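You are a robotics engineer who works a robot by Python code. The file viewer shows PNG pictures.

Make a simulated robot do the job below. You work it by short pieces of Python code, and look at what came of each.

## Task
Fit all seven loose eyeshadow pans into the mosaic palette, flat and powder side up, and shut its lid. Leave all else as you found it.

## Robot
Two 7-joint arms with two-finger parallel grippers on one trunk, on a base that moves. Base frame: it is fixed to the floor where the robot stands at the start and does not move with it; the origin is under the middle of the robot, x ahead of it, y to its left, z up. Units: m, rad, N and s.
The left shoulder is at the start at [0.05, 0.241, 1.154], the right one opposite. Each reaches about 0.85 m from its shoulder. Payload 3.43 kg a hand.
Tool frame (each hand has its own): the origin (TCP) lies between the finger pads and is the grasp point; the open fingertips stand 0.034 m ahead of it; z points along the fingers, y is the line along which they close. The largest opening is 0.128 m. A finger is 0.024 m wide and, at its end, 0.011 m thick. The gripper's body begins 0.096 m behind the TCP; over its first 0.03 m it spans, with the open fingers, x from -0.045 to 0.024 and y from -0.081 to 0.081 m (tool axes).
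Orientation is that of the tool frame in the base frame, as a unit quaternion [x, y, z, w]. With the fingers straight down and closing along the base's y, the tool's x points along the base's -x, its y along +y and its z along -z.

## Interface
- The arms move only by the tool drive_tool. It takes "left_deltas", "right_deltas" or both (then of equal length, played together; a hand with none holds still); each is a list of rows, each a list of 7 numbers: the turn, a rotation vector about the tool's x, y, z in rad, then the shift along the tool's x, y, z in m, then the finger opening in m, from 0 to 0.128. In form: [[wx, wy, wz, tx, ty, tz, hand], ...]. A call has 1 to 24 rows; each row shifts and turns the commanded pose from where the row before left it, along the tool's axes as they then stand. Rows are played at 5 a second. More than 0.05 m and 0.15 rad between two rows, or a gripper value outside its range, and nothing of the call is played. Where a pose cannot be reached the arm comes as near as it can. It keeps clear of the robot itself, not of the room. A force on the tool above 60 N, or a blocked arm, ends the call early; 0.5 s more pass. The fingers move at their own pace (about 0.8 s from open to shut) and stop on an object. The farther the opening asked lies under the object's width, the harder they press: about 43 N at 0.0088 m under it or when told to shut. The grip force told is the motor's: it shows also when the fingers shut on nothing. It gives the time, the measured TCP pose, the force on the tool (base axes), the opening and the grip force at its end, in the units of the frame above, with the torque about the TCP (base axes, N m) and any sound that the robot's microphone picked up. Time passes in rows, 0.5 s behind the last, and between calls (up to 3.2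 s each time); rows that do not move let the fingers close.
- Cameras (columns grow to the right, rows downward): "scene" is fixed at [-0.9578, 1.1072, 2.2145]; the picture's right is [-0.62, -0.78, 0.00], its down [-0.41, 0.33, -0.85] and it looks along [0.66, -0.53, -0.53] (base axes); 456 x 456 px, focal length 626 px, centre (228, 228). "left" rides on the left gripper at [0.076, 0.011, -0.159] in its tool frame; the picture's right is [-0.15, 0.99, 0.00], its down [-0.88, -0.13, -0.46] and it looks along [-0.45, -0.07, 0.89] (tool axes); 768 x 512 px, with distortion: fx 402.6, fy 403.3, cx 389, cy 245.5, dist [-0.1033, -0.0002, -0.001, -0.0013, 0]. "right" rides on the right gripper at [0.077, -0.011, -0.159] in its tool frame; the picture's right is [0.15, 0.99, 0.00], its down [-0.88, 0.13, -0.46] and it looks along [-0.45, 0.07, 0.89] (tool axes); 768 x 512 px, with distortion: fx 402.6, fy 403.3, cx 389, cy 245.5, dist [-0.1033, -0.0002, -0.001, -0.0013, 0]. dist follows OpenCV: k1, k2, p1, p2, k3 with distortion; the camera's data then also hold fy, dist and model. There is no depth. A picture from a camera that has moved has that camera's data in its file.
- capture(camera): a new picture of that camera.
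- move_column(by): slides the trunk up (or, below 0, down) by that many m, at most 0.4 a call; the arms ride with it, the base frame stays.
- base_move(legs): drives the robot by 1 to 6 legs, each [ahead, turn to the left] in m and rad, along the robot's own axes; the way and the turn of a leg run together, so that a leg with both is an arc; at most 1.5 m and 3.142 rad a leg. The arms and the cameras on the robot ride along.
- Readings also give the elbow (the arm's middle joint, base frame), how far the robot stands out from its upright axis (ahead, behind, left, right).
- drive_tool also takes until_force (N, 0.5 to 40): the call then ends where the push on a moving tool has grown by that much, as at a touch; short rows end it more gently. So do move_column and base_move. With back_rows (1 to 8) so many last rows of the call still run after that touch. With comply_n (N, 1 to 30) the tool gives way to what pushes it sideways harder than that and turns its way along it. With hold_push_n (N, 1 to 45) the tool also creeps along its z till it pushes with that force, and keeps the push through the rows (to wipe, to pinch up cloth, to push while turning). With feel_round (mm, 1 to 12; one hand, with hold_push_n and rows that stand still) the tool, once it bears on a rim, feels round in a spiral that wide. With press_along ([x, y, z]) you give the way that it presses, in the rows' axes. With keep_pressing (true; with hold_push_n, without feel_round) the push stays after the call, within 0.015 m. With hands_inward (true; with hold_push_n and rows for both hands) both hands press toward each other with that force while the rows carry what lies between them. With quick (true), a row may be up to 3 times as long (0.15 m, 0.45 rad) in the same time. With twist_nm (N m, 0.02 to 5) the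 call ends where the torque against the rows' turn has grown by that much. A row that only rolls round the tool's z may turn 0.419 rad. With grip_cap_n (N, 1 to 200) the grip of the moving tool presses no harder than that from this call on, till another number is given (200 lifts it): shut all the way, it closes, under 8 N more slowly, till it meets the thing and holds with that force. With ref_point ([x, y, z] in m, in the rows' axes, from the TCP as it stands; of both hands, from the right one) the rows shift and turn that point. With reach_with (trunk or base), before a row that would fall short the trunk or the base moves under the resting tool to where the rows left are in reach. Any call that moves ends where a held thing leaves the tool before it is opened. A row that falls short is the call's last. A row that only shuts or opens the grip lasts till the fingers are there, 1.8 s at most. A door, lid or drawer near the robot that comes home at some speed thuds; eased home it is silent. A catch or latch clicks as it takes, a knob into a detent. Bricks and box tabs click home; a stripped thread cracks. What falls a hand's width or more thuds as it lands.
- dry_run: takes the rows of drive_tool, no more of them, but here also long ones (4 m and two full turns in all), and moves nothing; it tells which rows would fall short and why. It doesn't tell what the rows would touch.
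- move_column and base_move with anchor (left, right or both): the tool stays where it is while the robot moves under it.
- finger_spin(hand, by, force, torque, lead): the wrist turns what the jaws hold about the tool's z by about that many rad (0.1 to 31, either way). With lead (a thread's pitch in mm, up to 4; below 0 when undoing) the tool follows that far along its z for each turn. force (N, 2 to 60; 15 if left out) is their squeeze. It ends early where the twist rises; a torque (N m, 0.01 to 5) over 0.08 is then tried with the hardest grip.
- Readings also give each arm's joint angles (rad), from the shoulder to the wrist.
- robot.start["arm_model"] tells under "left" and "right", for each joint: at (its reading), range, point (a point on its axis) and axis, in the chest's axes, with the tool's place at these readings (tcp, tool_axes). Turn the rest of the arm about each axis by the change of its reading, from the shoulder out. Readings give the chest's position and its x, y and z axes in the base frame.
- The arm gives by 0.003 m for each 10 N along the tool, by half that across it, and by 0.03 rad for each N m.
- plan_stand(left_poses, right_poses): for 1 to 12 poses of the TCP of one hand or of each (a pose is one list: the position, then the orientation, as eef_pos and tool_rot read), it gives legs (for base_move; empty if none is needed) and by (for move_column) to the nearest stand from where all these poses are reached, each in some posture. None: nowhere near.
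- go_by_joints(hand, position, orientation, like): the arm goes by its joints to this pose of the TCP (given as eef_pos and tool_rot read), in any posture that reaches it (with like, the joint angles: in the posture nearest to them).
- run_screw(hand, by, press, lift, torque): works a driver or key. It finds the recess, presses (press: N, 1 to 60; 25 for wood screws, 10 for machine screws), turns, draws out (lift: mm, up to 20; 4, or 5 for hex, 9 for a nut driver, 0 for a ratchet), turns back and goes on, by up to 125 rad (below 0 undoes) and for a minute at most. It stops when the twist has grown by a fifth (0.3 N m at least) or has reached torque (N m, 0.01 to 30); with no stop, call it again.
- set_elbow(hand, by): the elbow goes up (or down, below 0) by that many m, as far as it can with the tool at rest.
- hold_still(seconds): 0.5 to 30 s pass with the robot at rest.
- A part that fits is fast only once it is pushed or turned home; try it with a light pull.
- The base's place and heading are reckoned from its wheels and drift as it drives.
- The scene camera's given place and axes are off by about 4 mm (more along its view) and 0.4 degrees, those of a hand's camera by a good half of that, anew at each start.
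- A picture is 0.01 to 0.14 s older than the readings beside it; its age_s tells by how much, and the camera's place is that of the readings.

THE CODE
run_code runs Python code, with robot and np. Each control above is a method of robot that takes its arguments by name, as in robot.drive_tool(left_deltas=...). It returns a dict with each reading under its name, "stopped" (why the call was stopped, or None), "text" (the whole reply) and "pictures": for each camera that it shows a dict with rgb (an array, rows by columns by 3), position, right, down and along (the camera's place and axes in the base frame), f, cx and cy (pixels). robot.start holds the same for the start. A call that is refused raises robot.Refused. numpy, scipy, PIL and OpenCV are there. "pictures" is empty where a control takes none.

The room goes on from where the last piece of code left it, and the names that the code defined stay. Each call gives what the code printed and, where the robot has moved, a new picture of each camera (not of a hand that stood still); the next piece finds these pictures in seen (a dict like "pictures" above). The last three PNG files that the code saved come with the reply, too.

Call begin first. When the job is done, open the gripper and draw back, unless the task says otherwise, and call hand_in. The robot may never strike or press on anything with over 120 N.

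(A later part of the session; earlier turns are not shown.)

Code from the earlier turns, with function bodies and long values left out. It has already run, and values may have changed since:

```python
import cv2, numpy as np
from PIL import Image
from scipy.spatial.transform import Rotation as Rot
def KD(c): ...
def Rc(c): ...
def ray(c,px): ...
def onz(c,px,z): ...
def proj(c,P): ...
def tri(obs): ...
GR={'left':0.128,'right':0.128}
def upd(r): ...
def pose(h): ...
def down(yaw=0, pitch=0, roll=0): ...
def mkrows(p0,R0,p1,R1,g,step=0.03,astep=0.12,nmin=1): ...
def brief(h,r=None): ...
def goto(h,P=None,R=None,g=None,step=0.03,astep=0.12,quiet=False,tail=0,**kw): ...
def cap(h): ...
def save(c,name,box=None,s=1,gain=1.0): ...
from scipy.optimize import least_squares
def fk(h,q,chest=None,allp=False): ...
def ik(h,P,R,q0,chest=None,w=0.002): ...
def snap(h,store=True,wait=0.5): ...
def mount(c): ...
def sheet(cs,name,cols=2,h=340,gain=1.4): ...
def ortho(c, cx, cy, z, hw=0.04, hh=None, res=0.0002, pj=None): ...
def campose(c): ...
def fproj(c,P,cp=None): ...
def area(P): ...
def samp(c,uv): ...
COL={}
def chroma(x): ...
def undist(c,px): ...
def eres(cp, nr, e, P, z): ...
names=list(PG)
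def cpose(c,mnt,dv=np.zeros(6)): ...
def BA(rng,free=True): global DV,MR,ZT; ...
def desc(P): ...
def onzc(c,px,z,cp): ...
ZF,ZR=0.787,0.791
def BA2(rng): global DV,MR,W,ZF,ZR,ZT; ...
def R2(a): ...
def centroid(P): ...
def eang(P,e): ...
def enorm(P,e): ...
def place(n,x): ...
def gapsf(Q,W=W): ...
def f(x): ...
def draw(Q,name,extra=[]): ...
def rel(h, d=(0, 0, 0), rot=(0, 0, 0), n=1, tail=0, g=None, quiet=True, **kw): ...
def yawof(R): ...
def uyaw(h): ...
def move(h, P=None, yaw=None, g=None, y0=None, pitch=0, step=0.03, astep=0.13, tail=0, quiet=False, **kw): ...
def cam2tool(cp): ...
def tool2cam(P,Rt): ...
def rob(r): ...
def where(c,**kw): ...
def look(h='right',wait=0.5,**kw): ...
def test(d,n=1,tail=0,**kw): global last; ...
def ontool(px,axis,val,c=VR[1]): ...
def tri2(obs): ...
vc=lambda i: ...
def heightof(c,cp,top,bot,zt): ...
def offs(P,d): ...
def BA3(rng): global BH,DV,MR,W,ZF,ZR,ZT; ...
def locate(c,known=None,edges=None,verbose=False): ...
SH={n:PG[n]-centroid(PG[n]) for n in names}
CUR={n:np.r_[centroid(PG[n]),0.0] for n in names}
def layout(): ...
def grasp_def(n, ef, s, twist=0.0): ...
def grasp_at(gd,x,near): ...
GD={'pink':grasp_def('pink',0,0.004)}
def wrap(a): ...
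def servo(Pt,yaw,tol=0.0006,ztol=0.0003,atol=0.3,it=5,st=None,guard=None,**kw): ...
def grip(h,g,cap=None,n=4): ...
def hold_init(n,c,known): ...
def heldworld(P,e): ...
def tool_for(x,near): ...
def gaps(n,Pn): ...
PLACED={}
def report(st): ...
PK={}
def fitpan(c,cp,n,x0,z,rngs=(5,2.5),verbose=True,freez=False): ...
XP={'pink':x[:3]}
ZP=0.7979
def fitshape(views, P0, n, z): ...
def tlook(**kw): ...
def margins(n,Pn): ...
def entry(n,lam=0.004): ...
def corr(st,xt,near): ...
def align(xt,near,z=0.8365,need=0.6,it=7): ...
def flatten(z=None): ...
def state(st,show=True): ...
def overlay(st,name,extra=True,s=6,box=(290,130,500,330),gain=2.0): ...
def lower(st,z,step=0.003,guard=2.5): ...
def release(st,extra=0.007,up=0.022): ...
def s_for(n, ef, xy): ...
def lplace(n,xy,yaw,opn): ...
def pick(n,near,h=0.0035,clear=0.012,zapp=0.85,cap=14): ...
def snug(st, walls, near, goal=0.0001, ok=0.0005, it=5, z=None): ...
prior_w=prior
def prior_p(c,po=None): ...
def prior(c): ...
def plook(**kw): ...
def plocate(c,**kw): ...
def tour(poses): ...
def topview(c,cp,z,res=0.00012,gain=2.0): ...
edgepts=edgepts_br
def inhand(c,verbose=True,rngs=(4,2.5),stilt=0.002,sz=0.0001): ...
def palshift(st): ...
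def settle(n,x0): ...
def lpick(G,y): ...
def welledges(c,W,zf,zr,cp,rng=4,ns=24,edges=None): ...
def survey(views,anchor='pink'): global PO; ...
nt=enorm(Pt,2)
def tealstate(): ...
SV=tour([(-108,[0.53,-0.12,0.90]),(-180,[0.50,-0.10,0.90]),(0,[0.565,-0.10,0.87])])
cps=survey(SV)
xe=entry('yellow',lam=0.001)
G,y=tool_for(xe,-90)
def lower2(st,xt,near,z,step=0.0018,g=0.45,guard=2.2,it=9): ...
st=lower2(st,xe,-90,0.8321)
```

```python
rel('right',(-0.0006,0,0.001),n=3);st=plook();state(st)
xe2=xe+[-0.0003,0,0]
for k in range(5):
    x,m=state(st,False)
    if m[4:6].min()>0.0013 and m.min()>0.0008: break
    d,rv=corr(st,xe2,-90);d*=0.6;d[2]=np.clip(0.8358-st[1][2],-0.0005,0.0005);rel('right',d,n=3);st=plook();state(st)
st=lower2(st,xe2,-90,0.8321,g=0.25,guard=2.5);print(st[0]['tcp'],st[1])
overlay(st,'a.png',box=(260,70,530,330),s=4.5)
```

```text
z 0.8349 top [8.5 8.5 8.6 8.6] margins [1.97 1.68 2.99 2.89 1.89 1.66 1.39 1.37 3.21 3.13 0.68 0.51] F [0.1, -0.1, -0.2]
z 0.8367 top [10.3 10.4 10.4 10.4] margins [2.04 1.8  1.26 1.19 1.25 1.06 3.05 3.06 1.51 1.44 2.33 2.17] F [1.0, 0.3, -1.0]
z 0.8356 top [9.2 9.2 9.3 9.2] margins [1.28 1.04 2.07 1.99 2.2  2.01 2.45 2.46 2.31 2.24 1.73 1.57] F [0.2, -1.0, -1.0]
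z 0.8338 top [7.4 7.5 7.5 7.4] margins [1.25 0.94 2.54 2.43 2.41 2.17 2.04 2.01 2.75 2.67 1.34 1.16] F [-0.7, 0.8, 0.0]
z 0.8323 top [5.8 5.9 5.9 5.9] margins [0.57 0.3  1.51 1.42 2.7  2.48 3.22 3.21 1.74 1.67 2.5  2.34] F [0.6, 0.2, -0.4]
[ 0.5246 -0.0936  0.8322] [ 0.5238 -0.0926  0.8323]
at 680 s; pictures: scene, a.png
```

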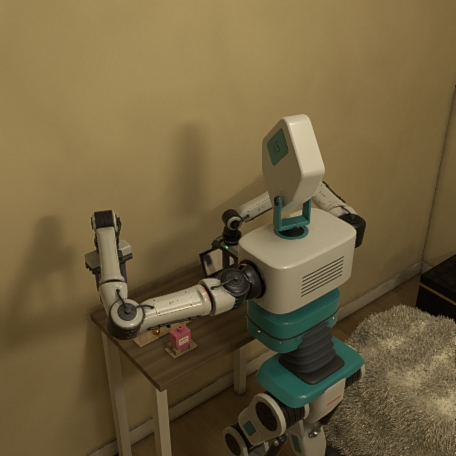

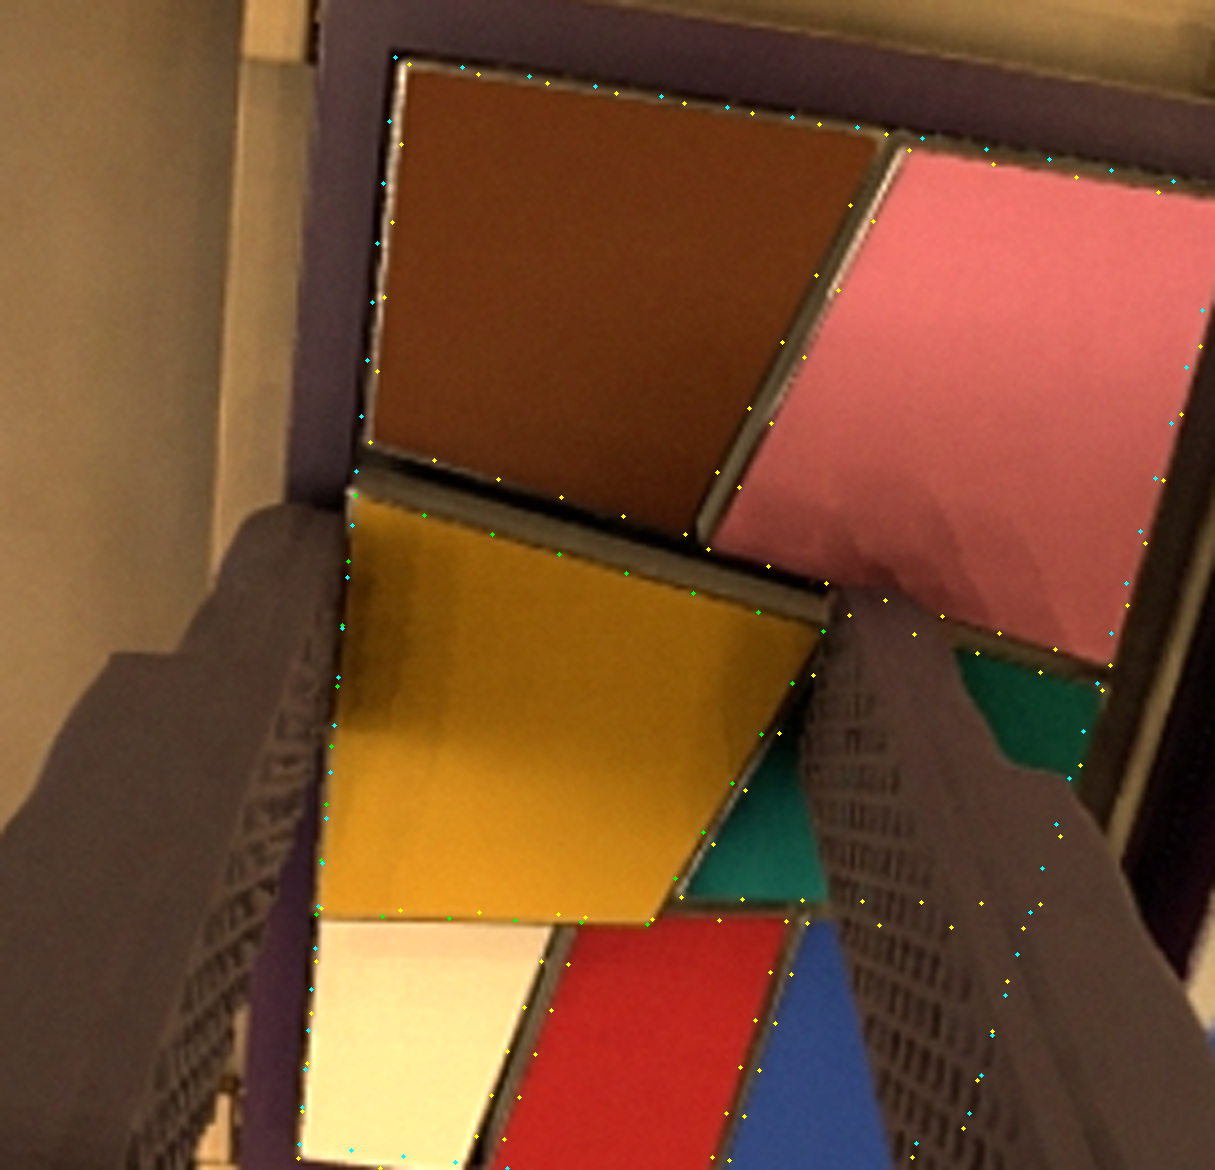

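```python
for k in range(6):
    x,m=state(st,False)
    if m[:2].min()>0.0013 and m[2:].min()>0.0005 and st[1][2]<0.8326: break
    d,rv=corr(st,xe+[0.0002,0,0],-90);d*=0.7;d[2]=np.clip(0.8320-st[1][2],-0.0006,0.0006)
    r=rel('right',d,n=4,until_force=2.5);st=plook();state(st)
    if r['stopped']: print('stop')
overlay(st,'a.png',box=(260,70,530,330),s=4.5)
```

```text
z 0.8320 top [5.6 5.7 5.7 5.7] margins [2.26 1.96 2.79 2.69 1.57 1.33 1.52 1.48 3.01 2.92 0.82 0.64] F [0.2, -0.2, -0.7]
at 682 s; pictures: scene, a.png
```

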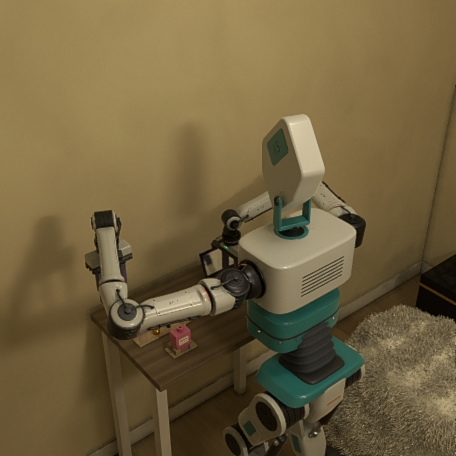

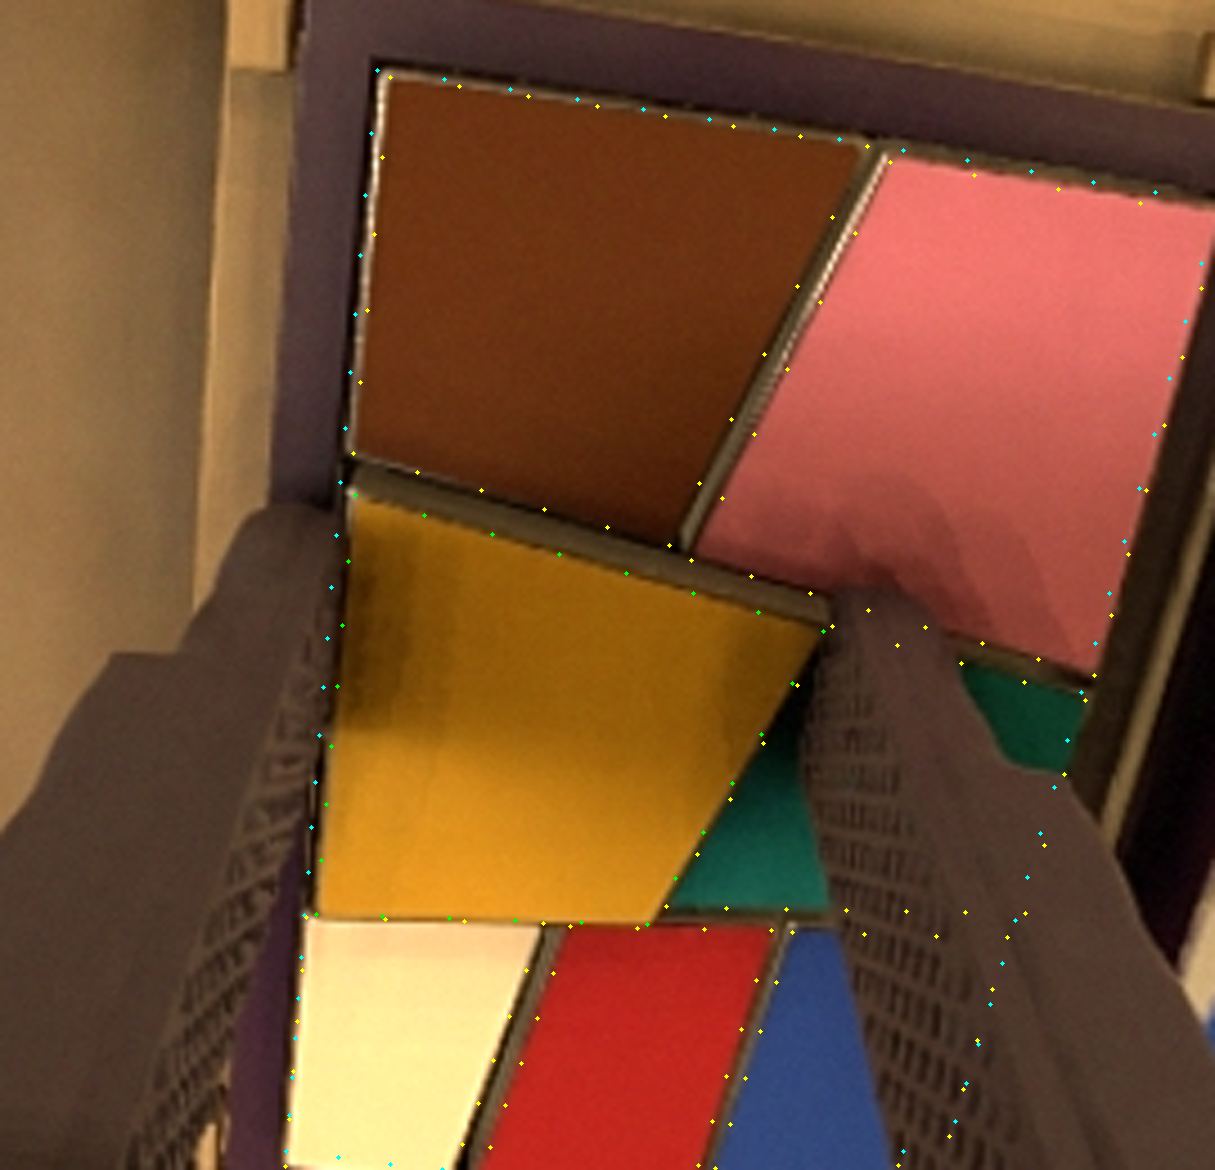

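```python
release(st,extra=0.006)
move('right',[0.52,-0.10,0.89],-90,quiet=True)
SV=tour([(-90,[0.52,-0.13,0.93]),(-180,[0.50,-0.10,0.90]),(0,[0.565,-0.10,0.87]),(0,[0.50,-0.10,0.87]),(0,[0.52,-0.21,0.87])])
cps=survey(SV);Image.fromarray(topview(SV[2],cps[2],ZR,gain=1.7)).save('a.png')
def tilt(n):
    x0=XP[n];x=np.zeros(6)
    def mk(x,cp):
        t=np.r_[x0[:2],ZP]+x[:3];R=Rot.from_rotvec(x[3:])*Rot.from_euler('z',x0[2]);return R.inv().apply(cp[0]-t),R.inv().as_matrix()@cp[1]
    obs=[]
    for c,cp in zip(SV,cps):
        E=edgepts(c,SH[n],0.0,COL[n],mk(x,cp),3,ns=16,tol=0.07)
        if len(E)>8: obs.append((cp,E[:,0].astype(int),undist(c,E[:,1:])))
    x=least_squares(lambda x:rob(np.concatenate([eres(mk(x,cp),nr,e,SH[n],0.0) for cp,e,nr in obs])/0.4),x,x_scale=1e-3).x
    print(n,'dz mm %.2f'%(x[2]*1000),'tilt deg',np.round(np.degrees(x[3:5]),2))
for n in names: tilt(n)
save(SV[4],'b.png',(380,60,768,330),3.5,1.8)
```

```text
right pos [ 0.5257 -0.0906  0.8324] ypr [-90.16   0.16  -0.  ] F [0.7, -0.4, -0.6] T [-0.01, -0.01, -0.05] w 0.06 gf 0.1 stop None t 683.6
survey med 0.13 well pts [] PO mm/mrad [  3.27  -0.48 -10.49]
pink z 0.7984 margins [-0.14  0.34  2.69  3.38  2.05  2.44  1.66  1.76  1.4   1.53]
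brown z 0.7977 margins [-1.61 -1.46 -0.63  0.24  2.09  2.08  1.76  1.66]
blue z 0.7983 margins [2.07 2.31 2.94 3.26 0.59 0.81 1.63 1.26 2.54 2.39]
red z 0.7981 margins [0.13 0.89 1.26 1.63 2.19 2.73 2.11 2.16 2.41 2.48]
cream z 0.7982 margins [-0.22 -0.1  -1.67 -1.53  2.74  2.2   2.27  2.24]
teal z 0.7982 margins [2.33 2.69 2.38 2.55 1.26 1.23 2.44 2.07 2.15 2.11]
yellow z 0.7979 margins [-0.45 -0.07  2.24  2.27  1.23  1.26  2.08  2.09  2.49  2.42  1.52  1.38]
re-anchored by -0.54
pink [0.4  0.88 2.69 3.38 2.05 2.44 1.66 1.76 1.4  1.53]
brown [-1.61 -1.46 -0.09  0.78  2.09  2.08  1.76  1.66]
blue [1.68 1.93 2.94 3.26 0.05 0.27 1.63 1.26 2.54 2.39]
red [-0.41  0.35  1.26  1.63  2.19  2.73  2.11  2.16  2.41  2.48]
cream [-0.77 -0.64 -1.67 -1.53  2.74  2.2   2.27  2.24]
teal [2.33 2.69 2.38 2.55 1.26 1.23 2.44 2.07 2.15 2.11]
yellow [-0.45 -0.07  2.24  2.27  1.23  1.26  2.08  2.09  2.49  2.42  1.52  1.38]
teal dz mm 0.20 tilt deg [ 0.16 -0.5 ]
red dz mm 0.05 tilt deg [-0.5  -1.84]
cream dz mm 0.32 tilt deg [0.21 0.84]
yellow dz mm -0.05 tilt deg [ 0.17 -0.33]
pink dz mm 0.55 tilt deg [-0.08 -0.05]
blue dz mm 0.41 tilt deg [-0.18 -1.28]
brown dz mm -0.24 tilt deg [-0.35 -0.28]
at 701 s; pictures: scene, right, a.png, b.png
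```

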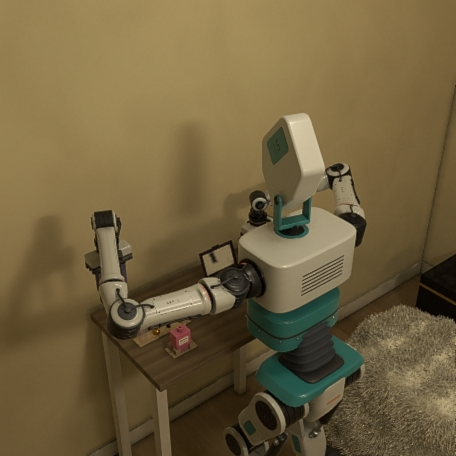

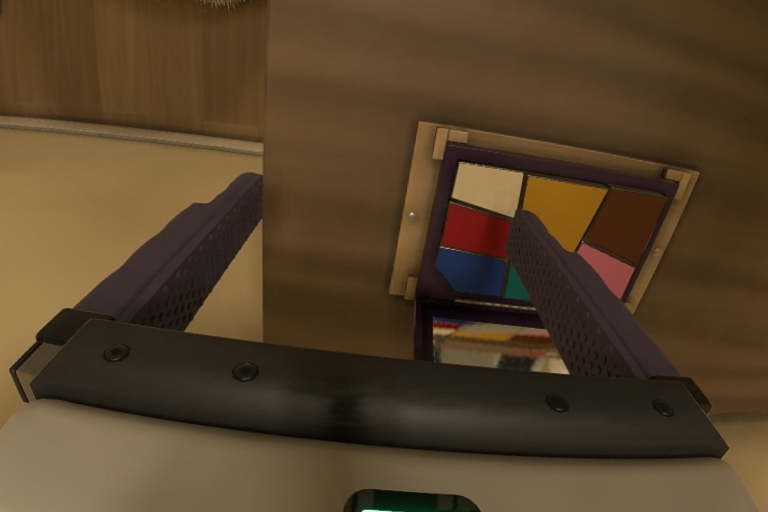

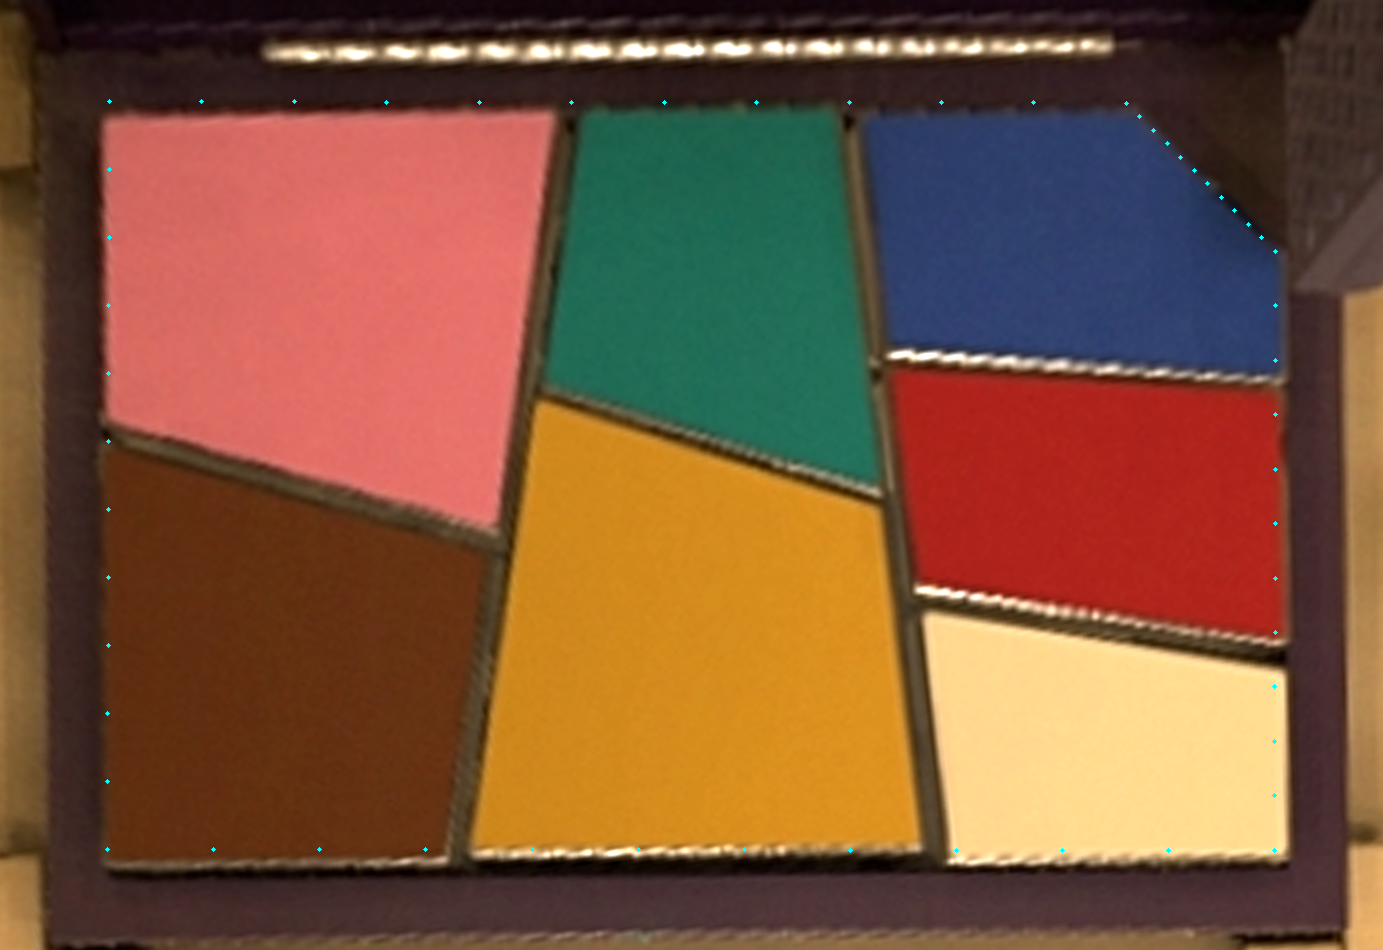

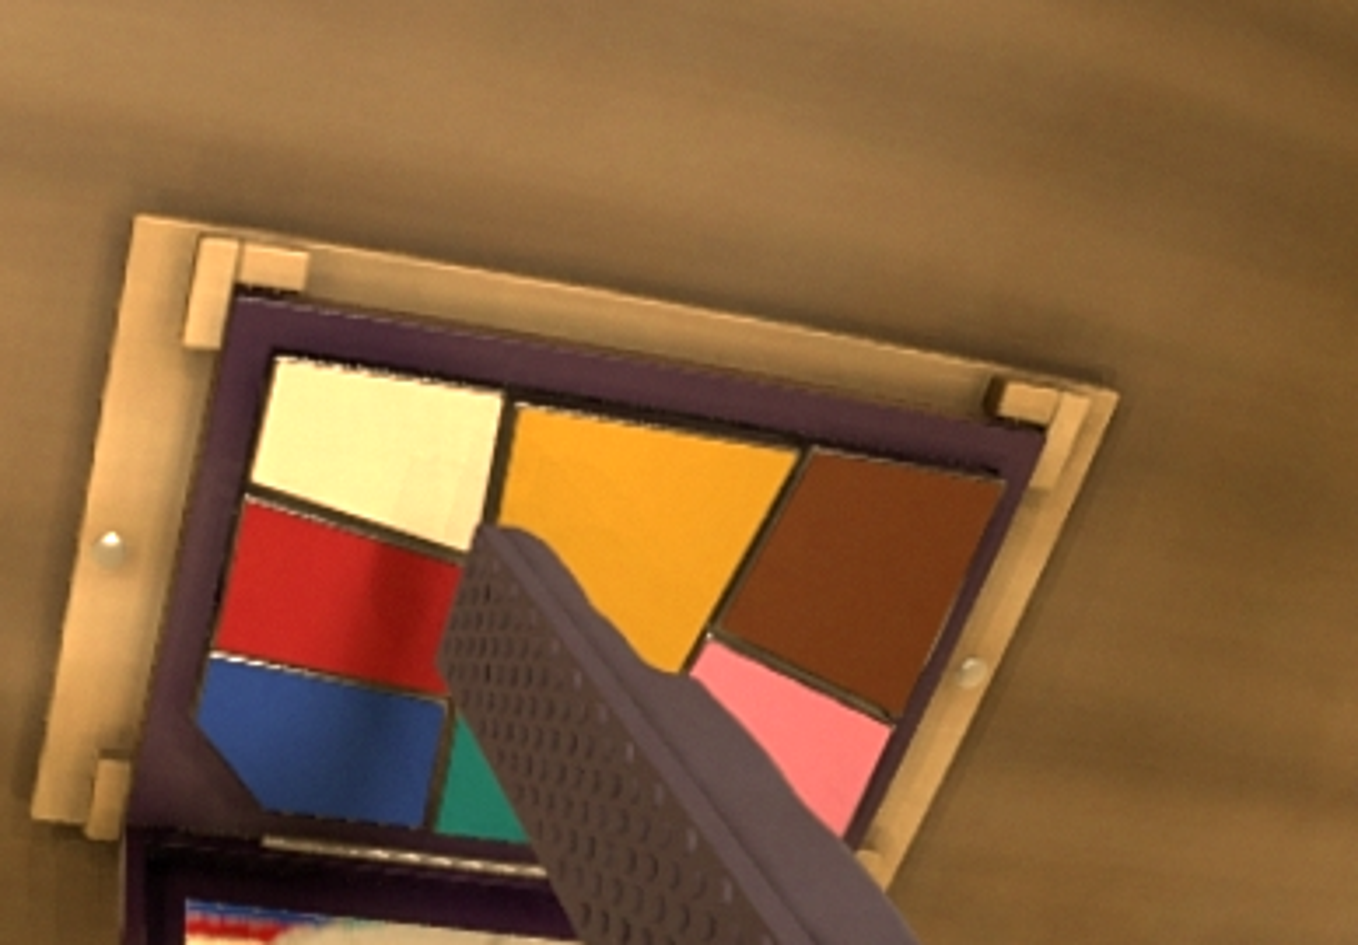

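```python
HX,HZ,LL,LT=0.5945,0.796,0.1056,0.008
def lidpt(th,r,t):
    a=np.radians(th);return np.array([HX-r*np.cos(a)+t*np.sin(a),HZ+r*np.sin(a)+t*np.cos(a)])
def lidtool(th,g,r=0.086):
    p=lidpt(th,r,LT);xf=max(p[0],lidpt(th,LL,LT)[0]);return np.array([xf-g/2,-0.138,p[1]+0.034])
def lidview(name,th):
    c=snap('right',store=False);cp=prior_w(c);im=np.ascontiguousarray(np.clip(c['rgb']*1.8,0,255).astype(np.uint8));im=cv2.resize(im[:400],None,fx=1.8,fy=1.8)
    for yy in (-0.025,-0.180):
        for r_ in np.linspace(0,LL,8):
            p=lidpt(th,r_,LT);u=fproj(c,[[p[0],yy,p[1]]],cp)[0]*1.8;cv2.circle(im,(int(u[0]),int(u[1])),2,(0,255,0),-1)
    Image.fromarray(im).save(name);return c
move('right',[0.53,-0.15,0.96],0,quiet=True,g=0.036)
move('right',[0.56,-0.138,0.96],-90,quiet=True)
T=lidtool(110,0.036)+[0.008,0,0];print(T)
move('right',[T[0],T[1],0.95],-90,step=0.01)
r=move('right',T,-90,step=0.004,until_force=3)
c=lidview('a.png',110)
```

```text
[ 0.6281 -0.138   0.9081]
right pos [ 0.6277 -0.1376  0.9507] ypr [-89.84   0.08  -0.24] F [-0.4, -0.9, 0.6] T [-0.03, 0.0, 0.03] w 0.0384 gf 0.0 stop None t 707.1
   q [1.822, 0.367, -1.927, 1.229, -1.255, 1.41, -0.782]
right pos [ 0.6295 -0.1382  0.9079] ypr [-89.84  -0.08   0.08] F [0.4, -0.1, 0.4] T [-0.01, -0.01, 0.03] w 0.0412 gf 0.1 stop None t 710.2
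   q [1.752, 0.367, -1.95, 1.234, -1.302, 1.337, -0.773]
at 711 s; pictures: scene, right, a.png
```

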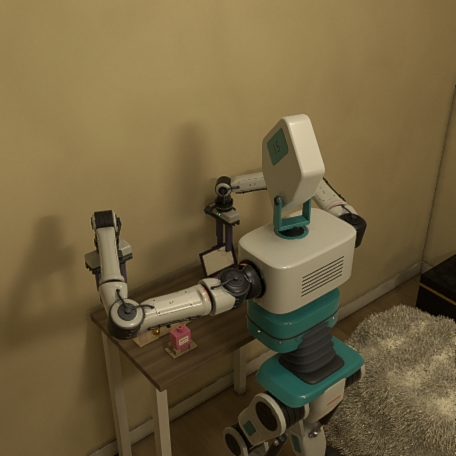

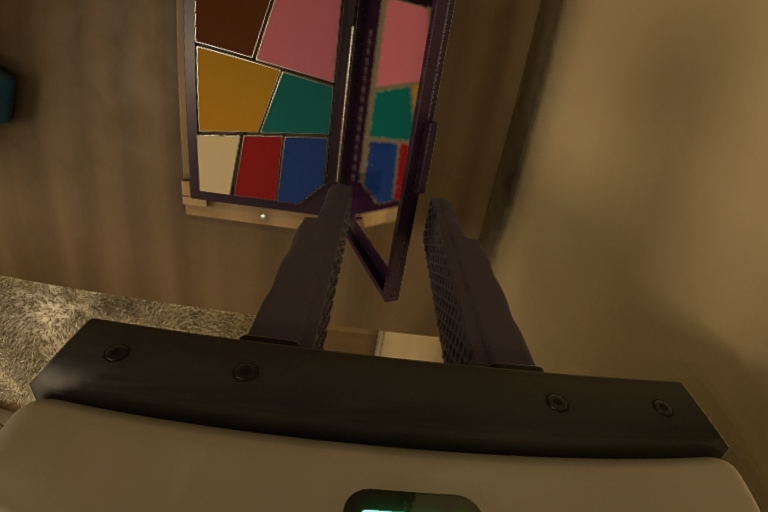

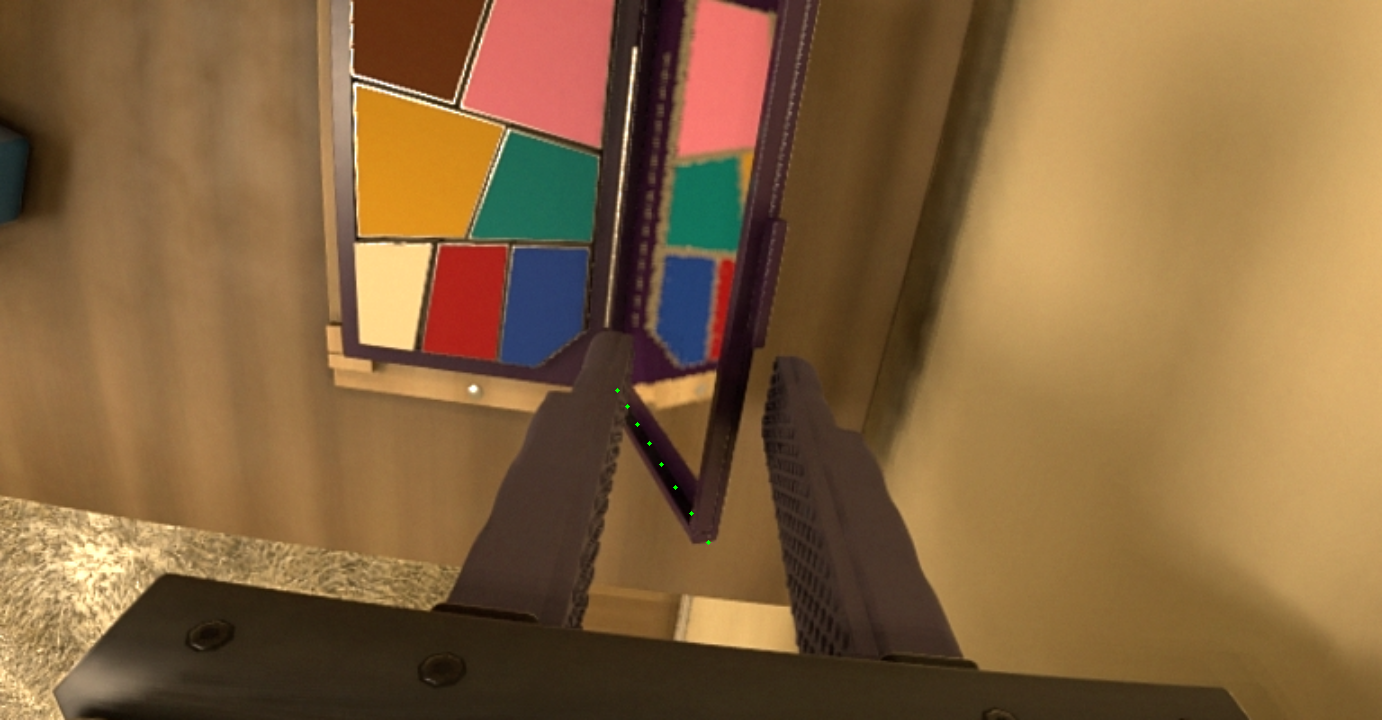

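```python
def arc(ths,g,**kw):
    p,R=pose('right');GR['right']=g;rows=[]
    for th in ths:
        q=lidtool(th,g);rows.append([0,0,0,*[float(v) for v in R.inv().apply(q-p)],g]);p=q
    r=upd(robot.drive_tool(right_deltas=rows,**kw));brief('right');print([l for l in r['text'].split('\n') if 'sound' in l or 'click' in l or 'thud' in l]);return r
move('right',lidtool(110,0.028)+[0.004,0,0],-90,g=0.028,tail=4,quiet=True);brief('right')
r=arc(np.linspace(110,65,20),0.028,until_force=5)
c=lidview('a.png',65)
rel('right',(0.003,0,0.0),n=2,tail=5,quiet=False)
c=lidview('b.png',65)
```

```text
right pos [ 0.6272 -0.1379  0.907 ] ypr [-89.84  -0.08   0.08] F [0.6, 0.5, 0.3] T [-0.04, 0.04, 0.01] w 0.0325 gf 0.0 stop None t 712.3
right pos [ 0.5507 -0.1366  0.9119] ypr [-89.84   0.24   0.24] F [0.2, -0.3, -0.6] T [0.0, 0.01, 0.0] w 0.0299 gf 0.1 stop None t 717.3
[]
right pos [ 0.554  -0.1369  0.9119] ypr [-89.84   0.24   0.24] F [0.1, -0.2, 0.6] T [0.03, -0.04, -0.03] w 0.0283 gf 0.1 stop None t 719.5
at 720 s; pictures: scene, right, a.png, b.png
```

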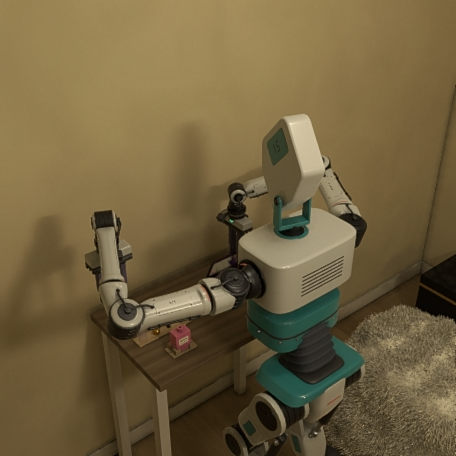

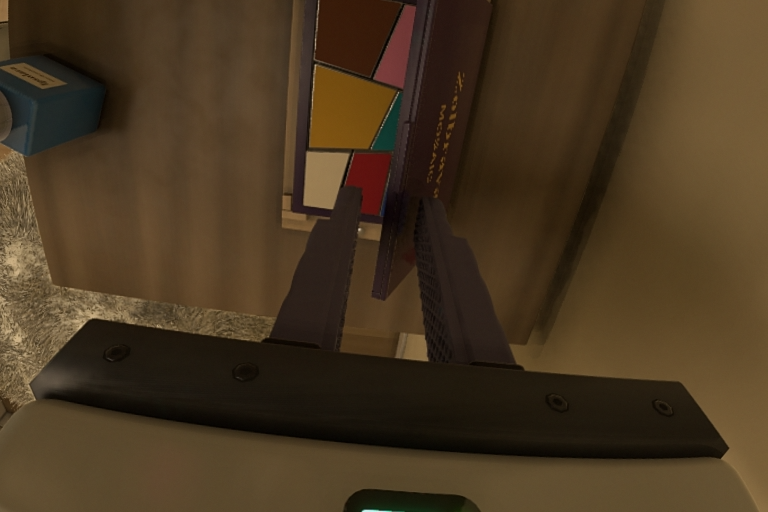

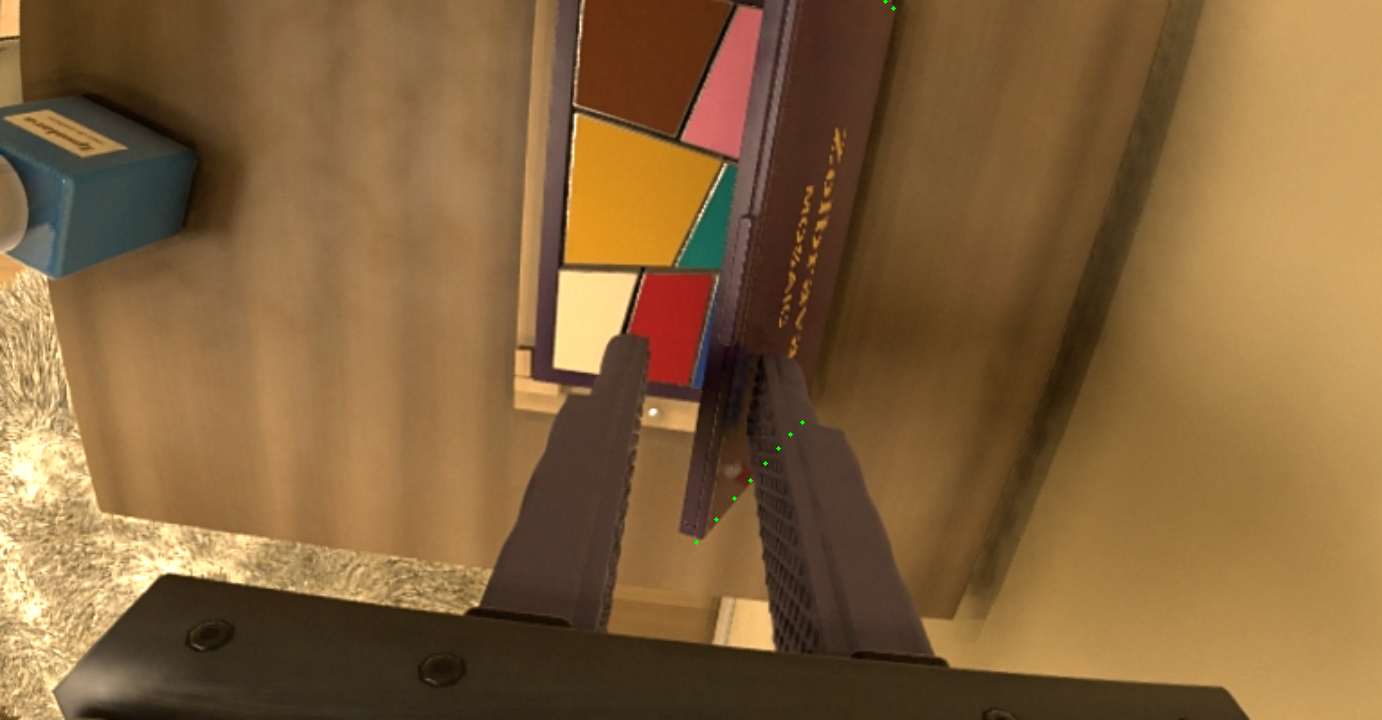

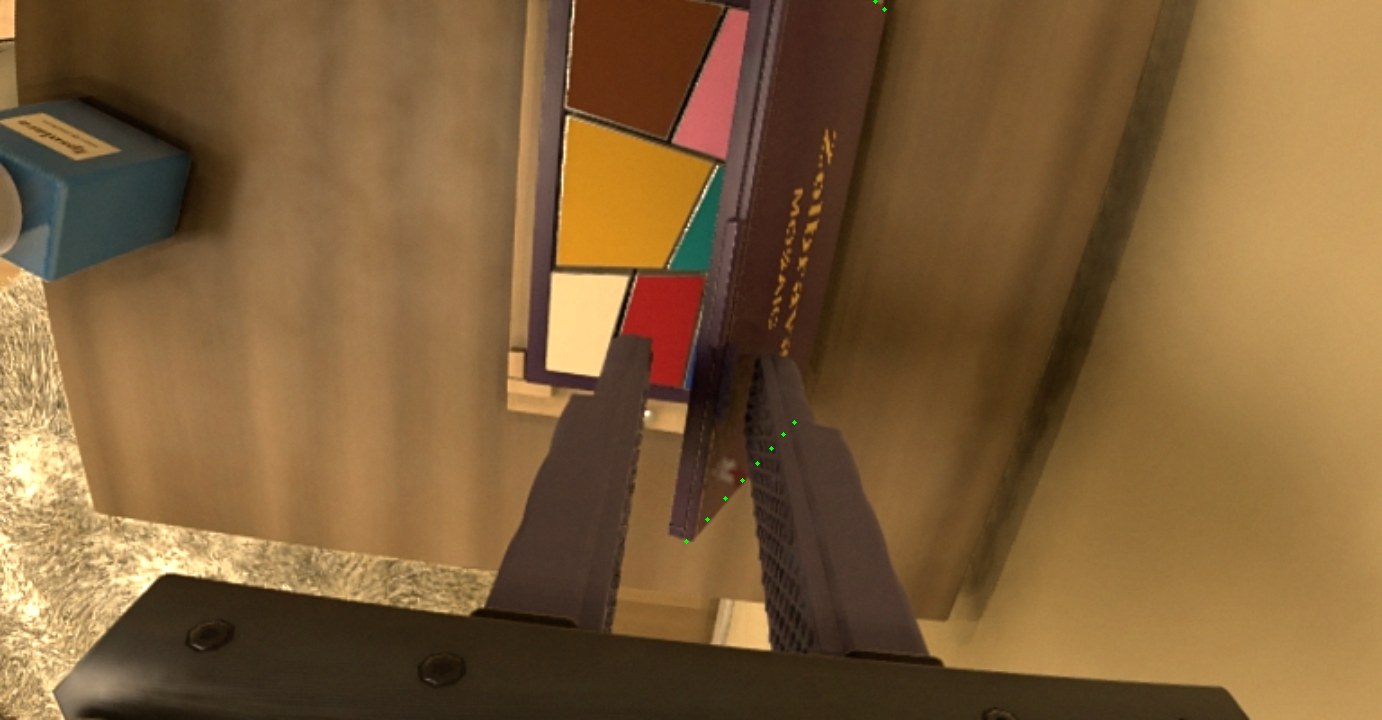

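```python
r=arc(np.linspace(66,36,16),0.028,until_force=5)
c=lidview('a.png',36)
if not r['stopped']:
    r=arc(np.linspace(35,15,12),0.028,until_force=5)
    c=lidview('b.png',15)
```

```text
right pos [ 0.516  -0.1387  0.8877] ypr [-89.84   0.24   0.24] F [0.4, -0.1, 0.6] T [0.02, -0.01, 0.01] w 0.0283 gf 0.0 stop None t 723.6
[]
right pos [ 0.4997 -0.1402  0.8579] ypr [-89.84   0.24   0.24] F [-0.5, 0.4, 0.1] T [-0.01, 0.03, 0.02] w 0.0283 gf 0.0 stop None t 726.9
[]
at 727 s; pictures: scene, right, a.png, b.png
```

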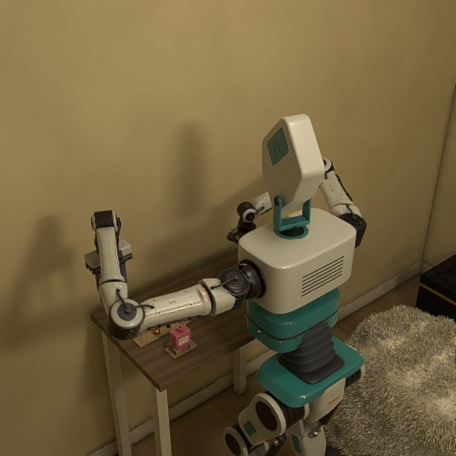

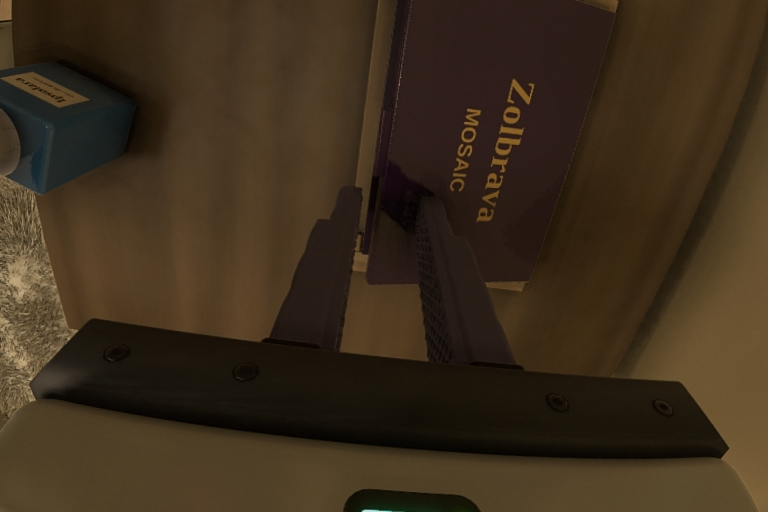

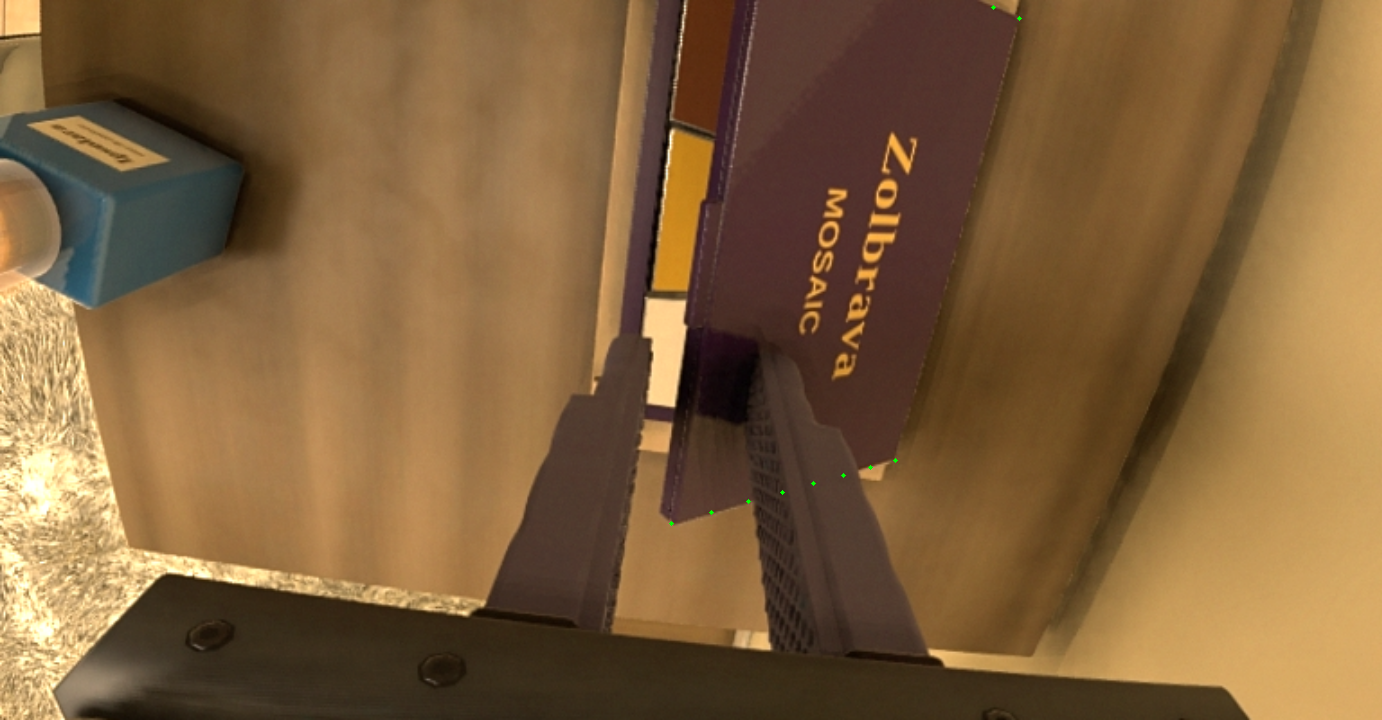

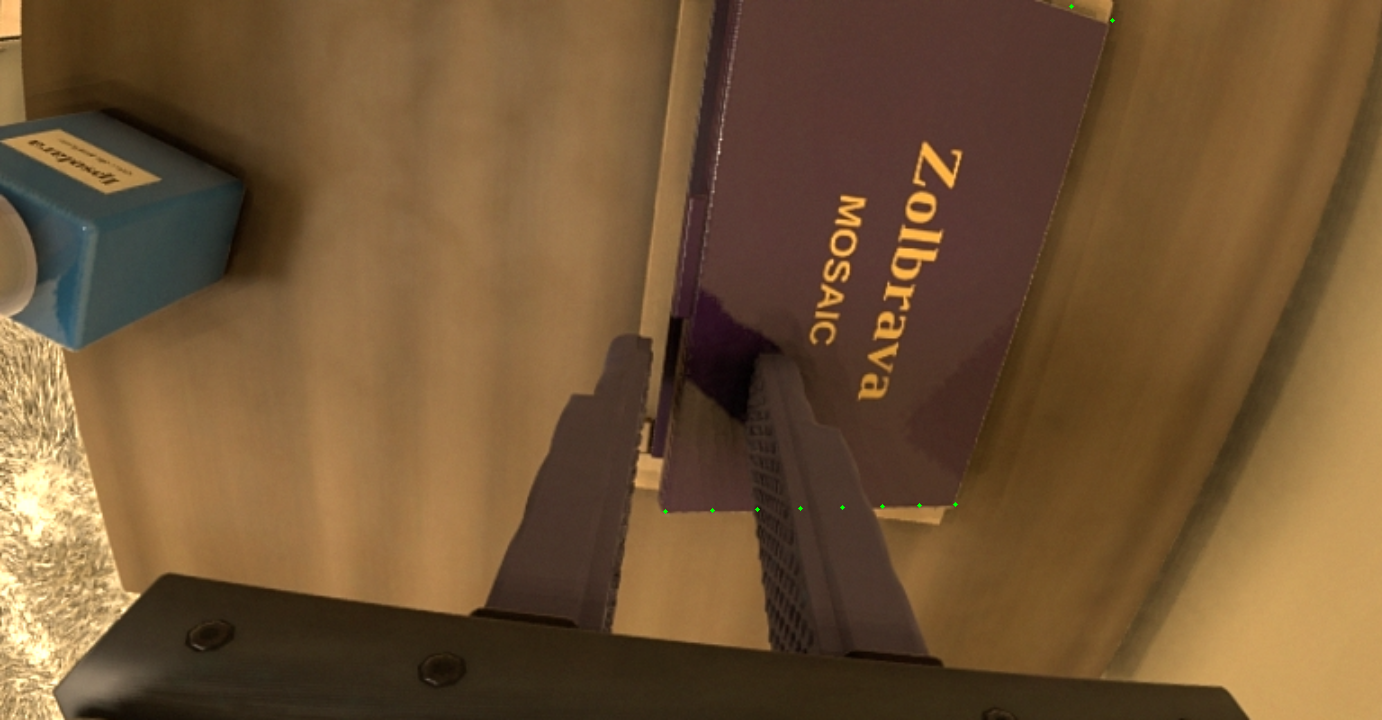

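```python
rel('right',(0,0,0.018),n=4)
move('right',[0.51,-0.1025,0.878],-90,g=0.0,step=0.01,quiet=True);grip('right',0.0,cap=20,n=6)
r=rel('right',(-0.002,0,-0.03),n=20,until_force=4,quiet=False)
if not r['stopped']: r=rel('right',(0,0,-0.016),n=24,until_force=4,quiet=False)
print(r['text'])
c=lidview('a.png',0)
```

```text
right pos [ 0.508  -0.0994  0.8784] ypr [-90.16  -0.24   0.08] F [0.1, 0.4, -1.0] T [-0.02, 0.02, -0.02] w 0.0 gf 21.0 stop None t 732.2
right pos [ 0.507  -0.1023  0.8481] ypr [-90.32  -0.24   0.08] F [1.3, 0.7, -0.4] T [-0.01, -0.03, 0.03] w 0.0 gf 20.7 stop None t 736.7
right pos [ 0.5072 -0.1024  0.8358] ypr [-90.16  -0.24   0.08] F [0.7, 1.0, 0.9] T [-0.01, 0.01, -0.02] w 0.0 gf 21.3 stop stopped in row 18 (right hand): the force on the tool changed by as much as was asked; the commanded pose now lies on the row's line, as far along as the tool got t 740.9
clock: 740.9
left_eef_pos: [0.4207, 0.4482, 1.0797]
left_tool_rot: [0.0, 1.0, -0.002, 0.002]
left_force: [-0.3, 0.9, -0.6]
left_wrist_torque: [0.02, 0.02, 0.01]
left_grip_width: 0.0555
left_grasp_force: 0.0
left_joint angles: [1.95, 1.463, -1.468, 1.861, -1.379, 2.012, -2.697]
left_elbow: [0.1661, 0.5486, 1.1825]
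right_eef_pos: [0.5072, -0.1024, 0.8358]
right_tool_rot: [0.708, 0.706, -0.001, 0.002]
right_force: [0.7, 1.0, 0.9]
right_wrist_torque: [-0.01, 0.01, -0.02]
right_grip_width: 0.0
right_grasp_force: 21.3
right_joint angles: [1.724, 0.435, -2.053, 1.745, -1.497, 1.141, -0.307]
right_elbow: [0.4034, -0.3553, 1.198]
right joints allow a turn about the tool's z of: [3.316, -2.618]
trunk travel left (down, up): [-0.333, 0.068]
robot x, y, heading: [0.0673, 0.0002, -0.005]
stands out: [0.504, 0.28, 0.605, 0.423]
chest position: [0.069, 0.0005, 1.1618]
chest axes: [[1.0, -0.0016, 0.0], [0.0016, 1.0, 0.0], [0.0, 0.0, 1.0]]
heard: click
stopped in row 18 (right hand): the force on the tool changed by as much as was asked; the commanded pose now lies on the row's line, as far along as the tool got
at 741 s; pictures: scene, right, a.png
```

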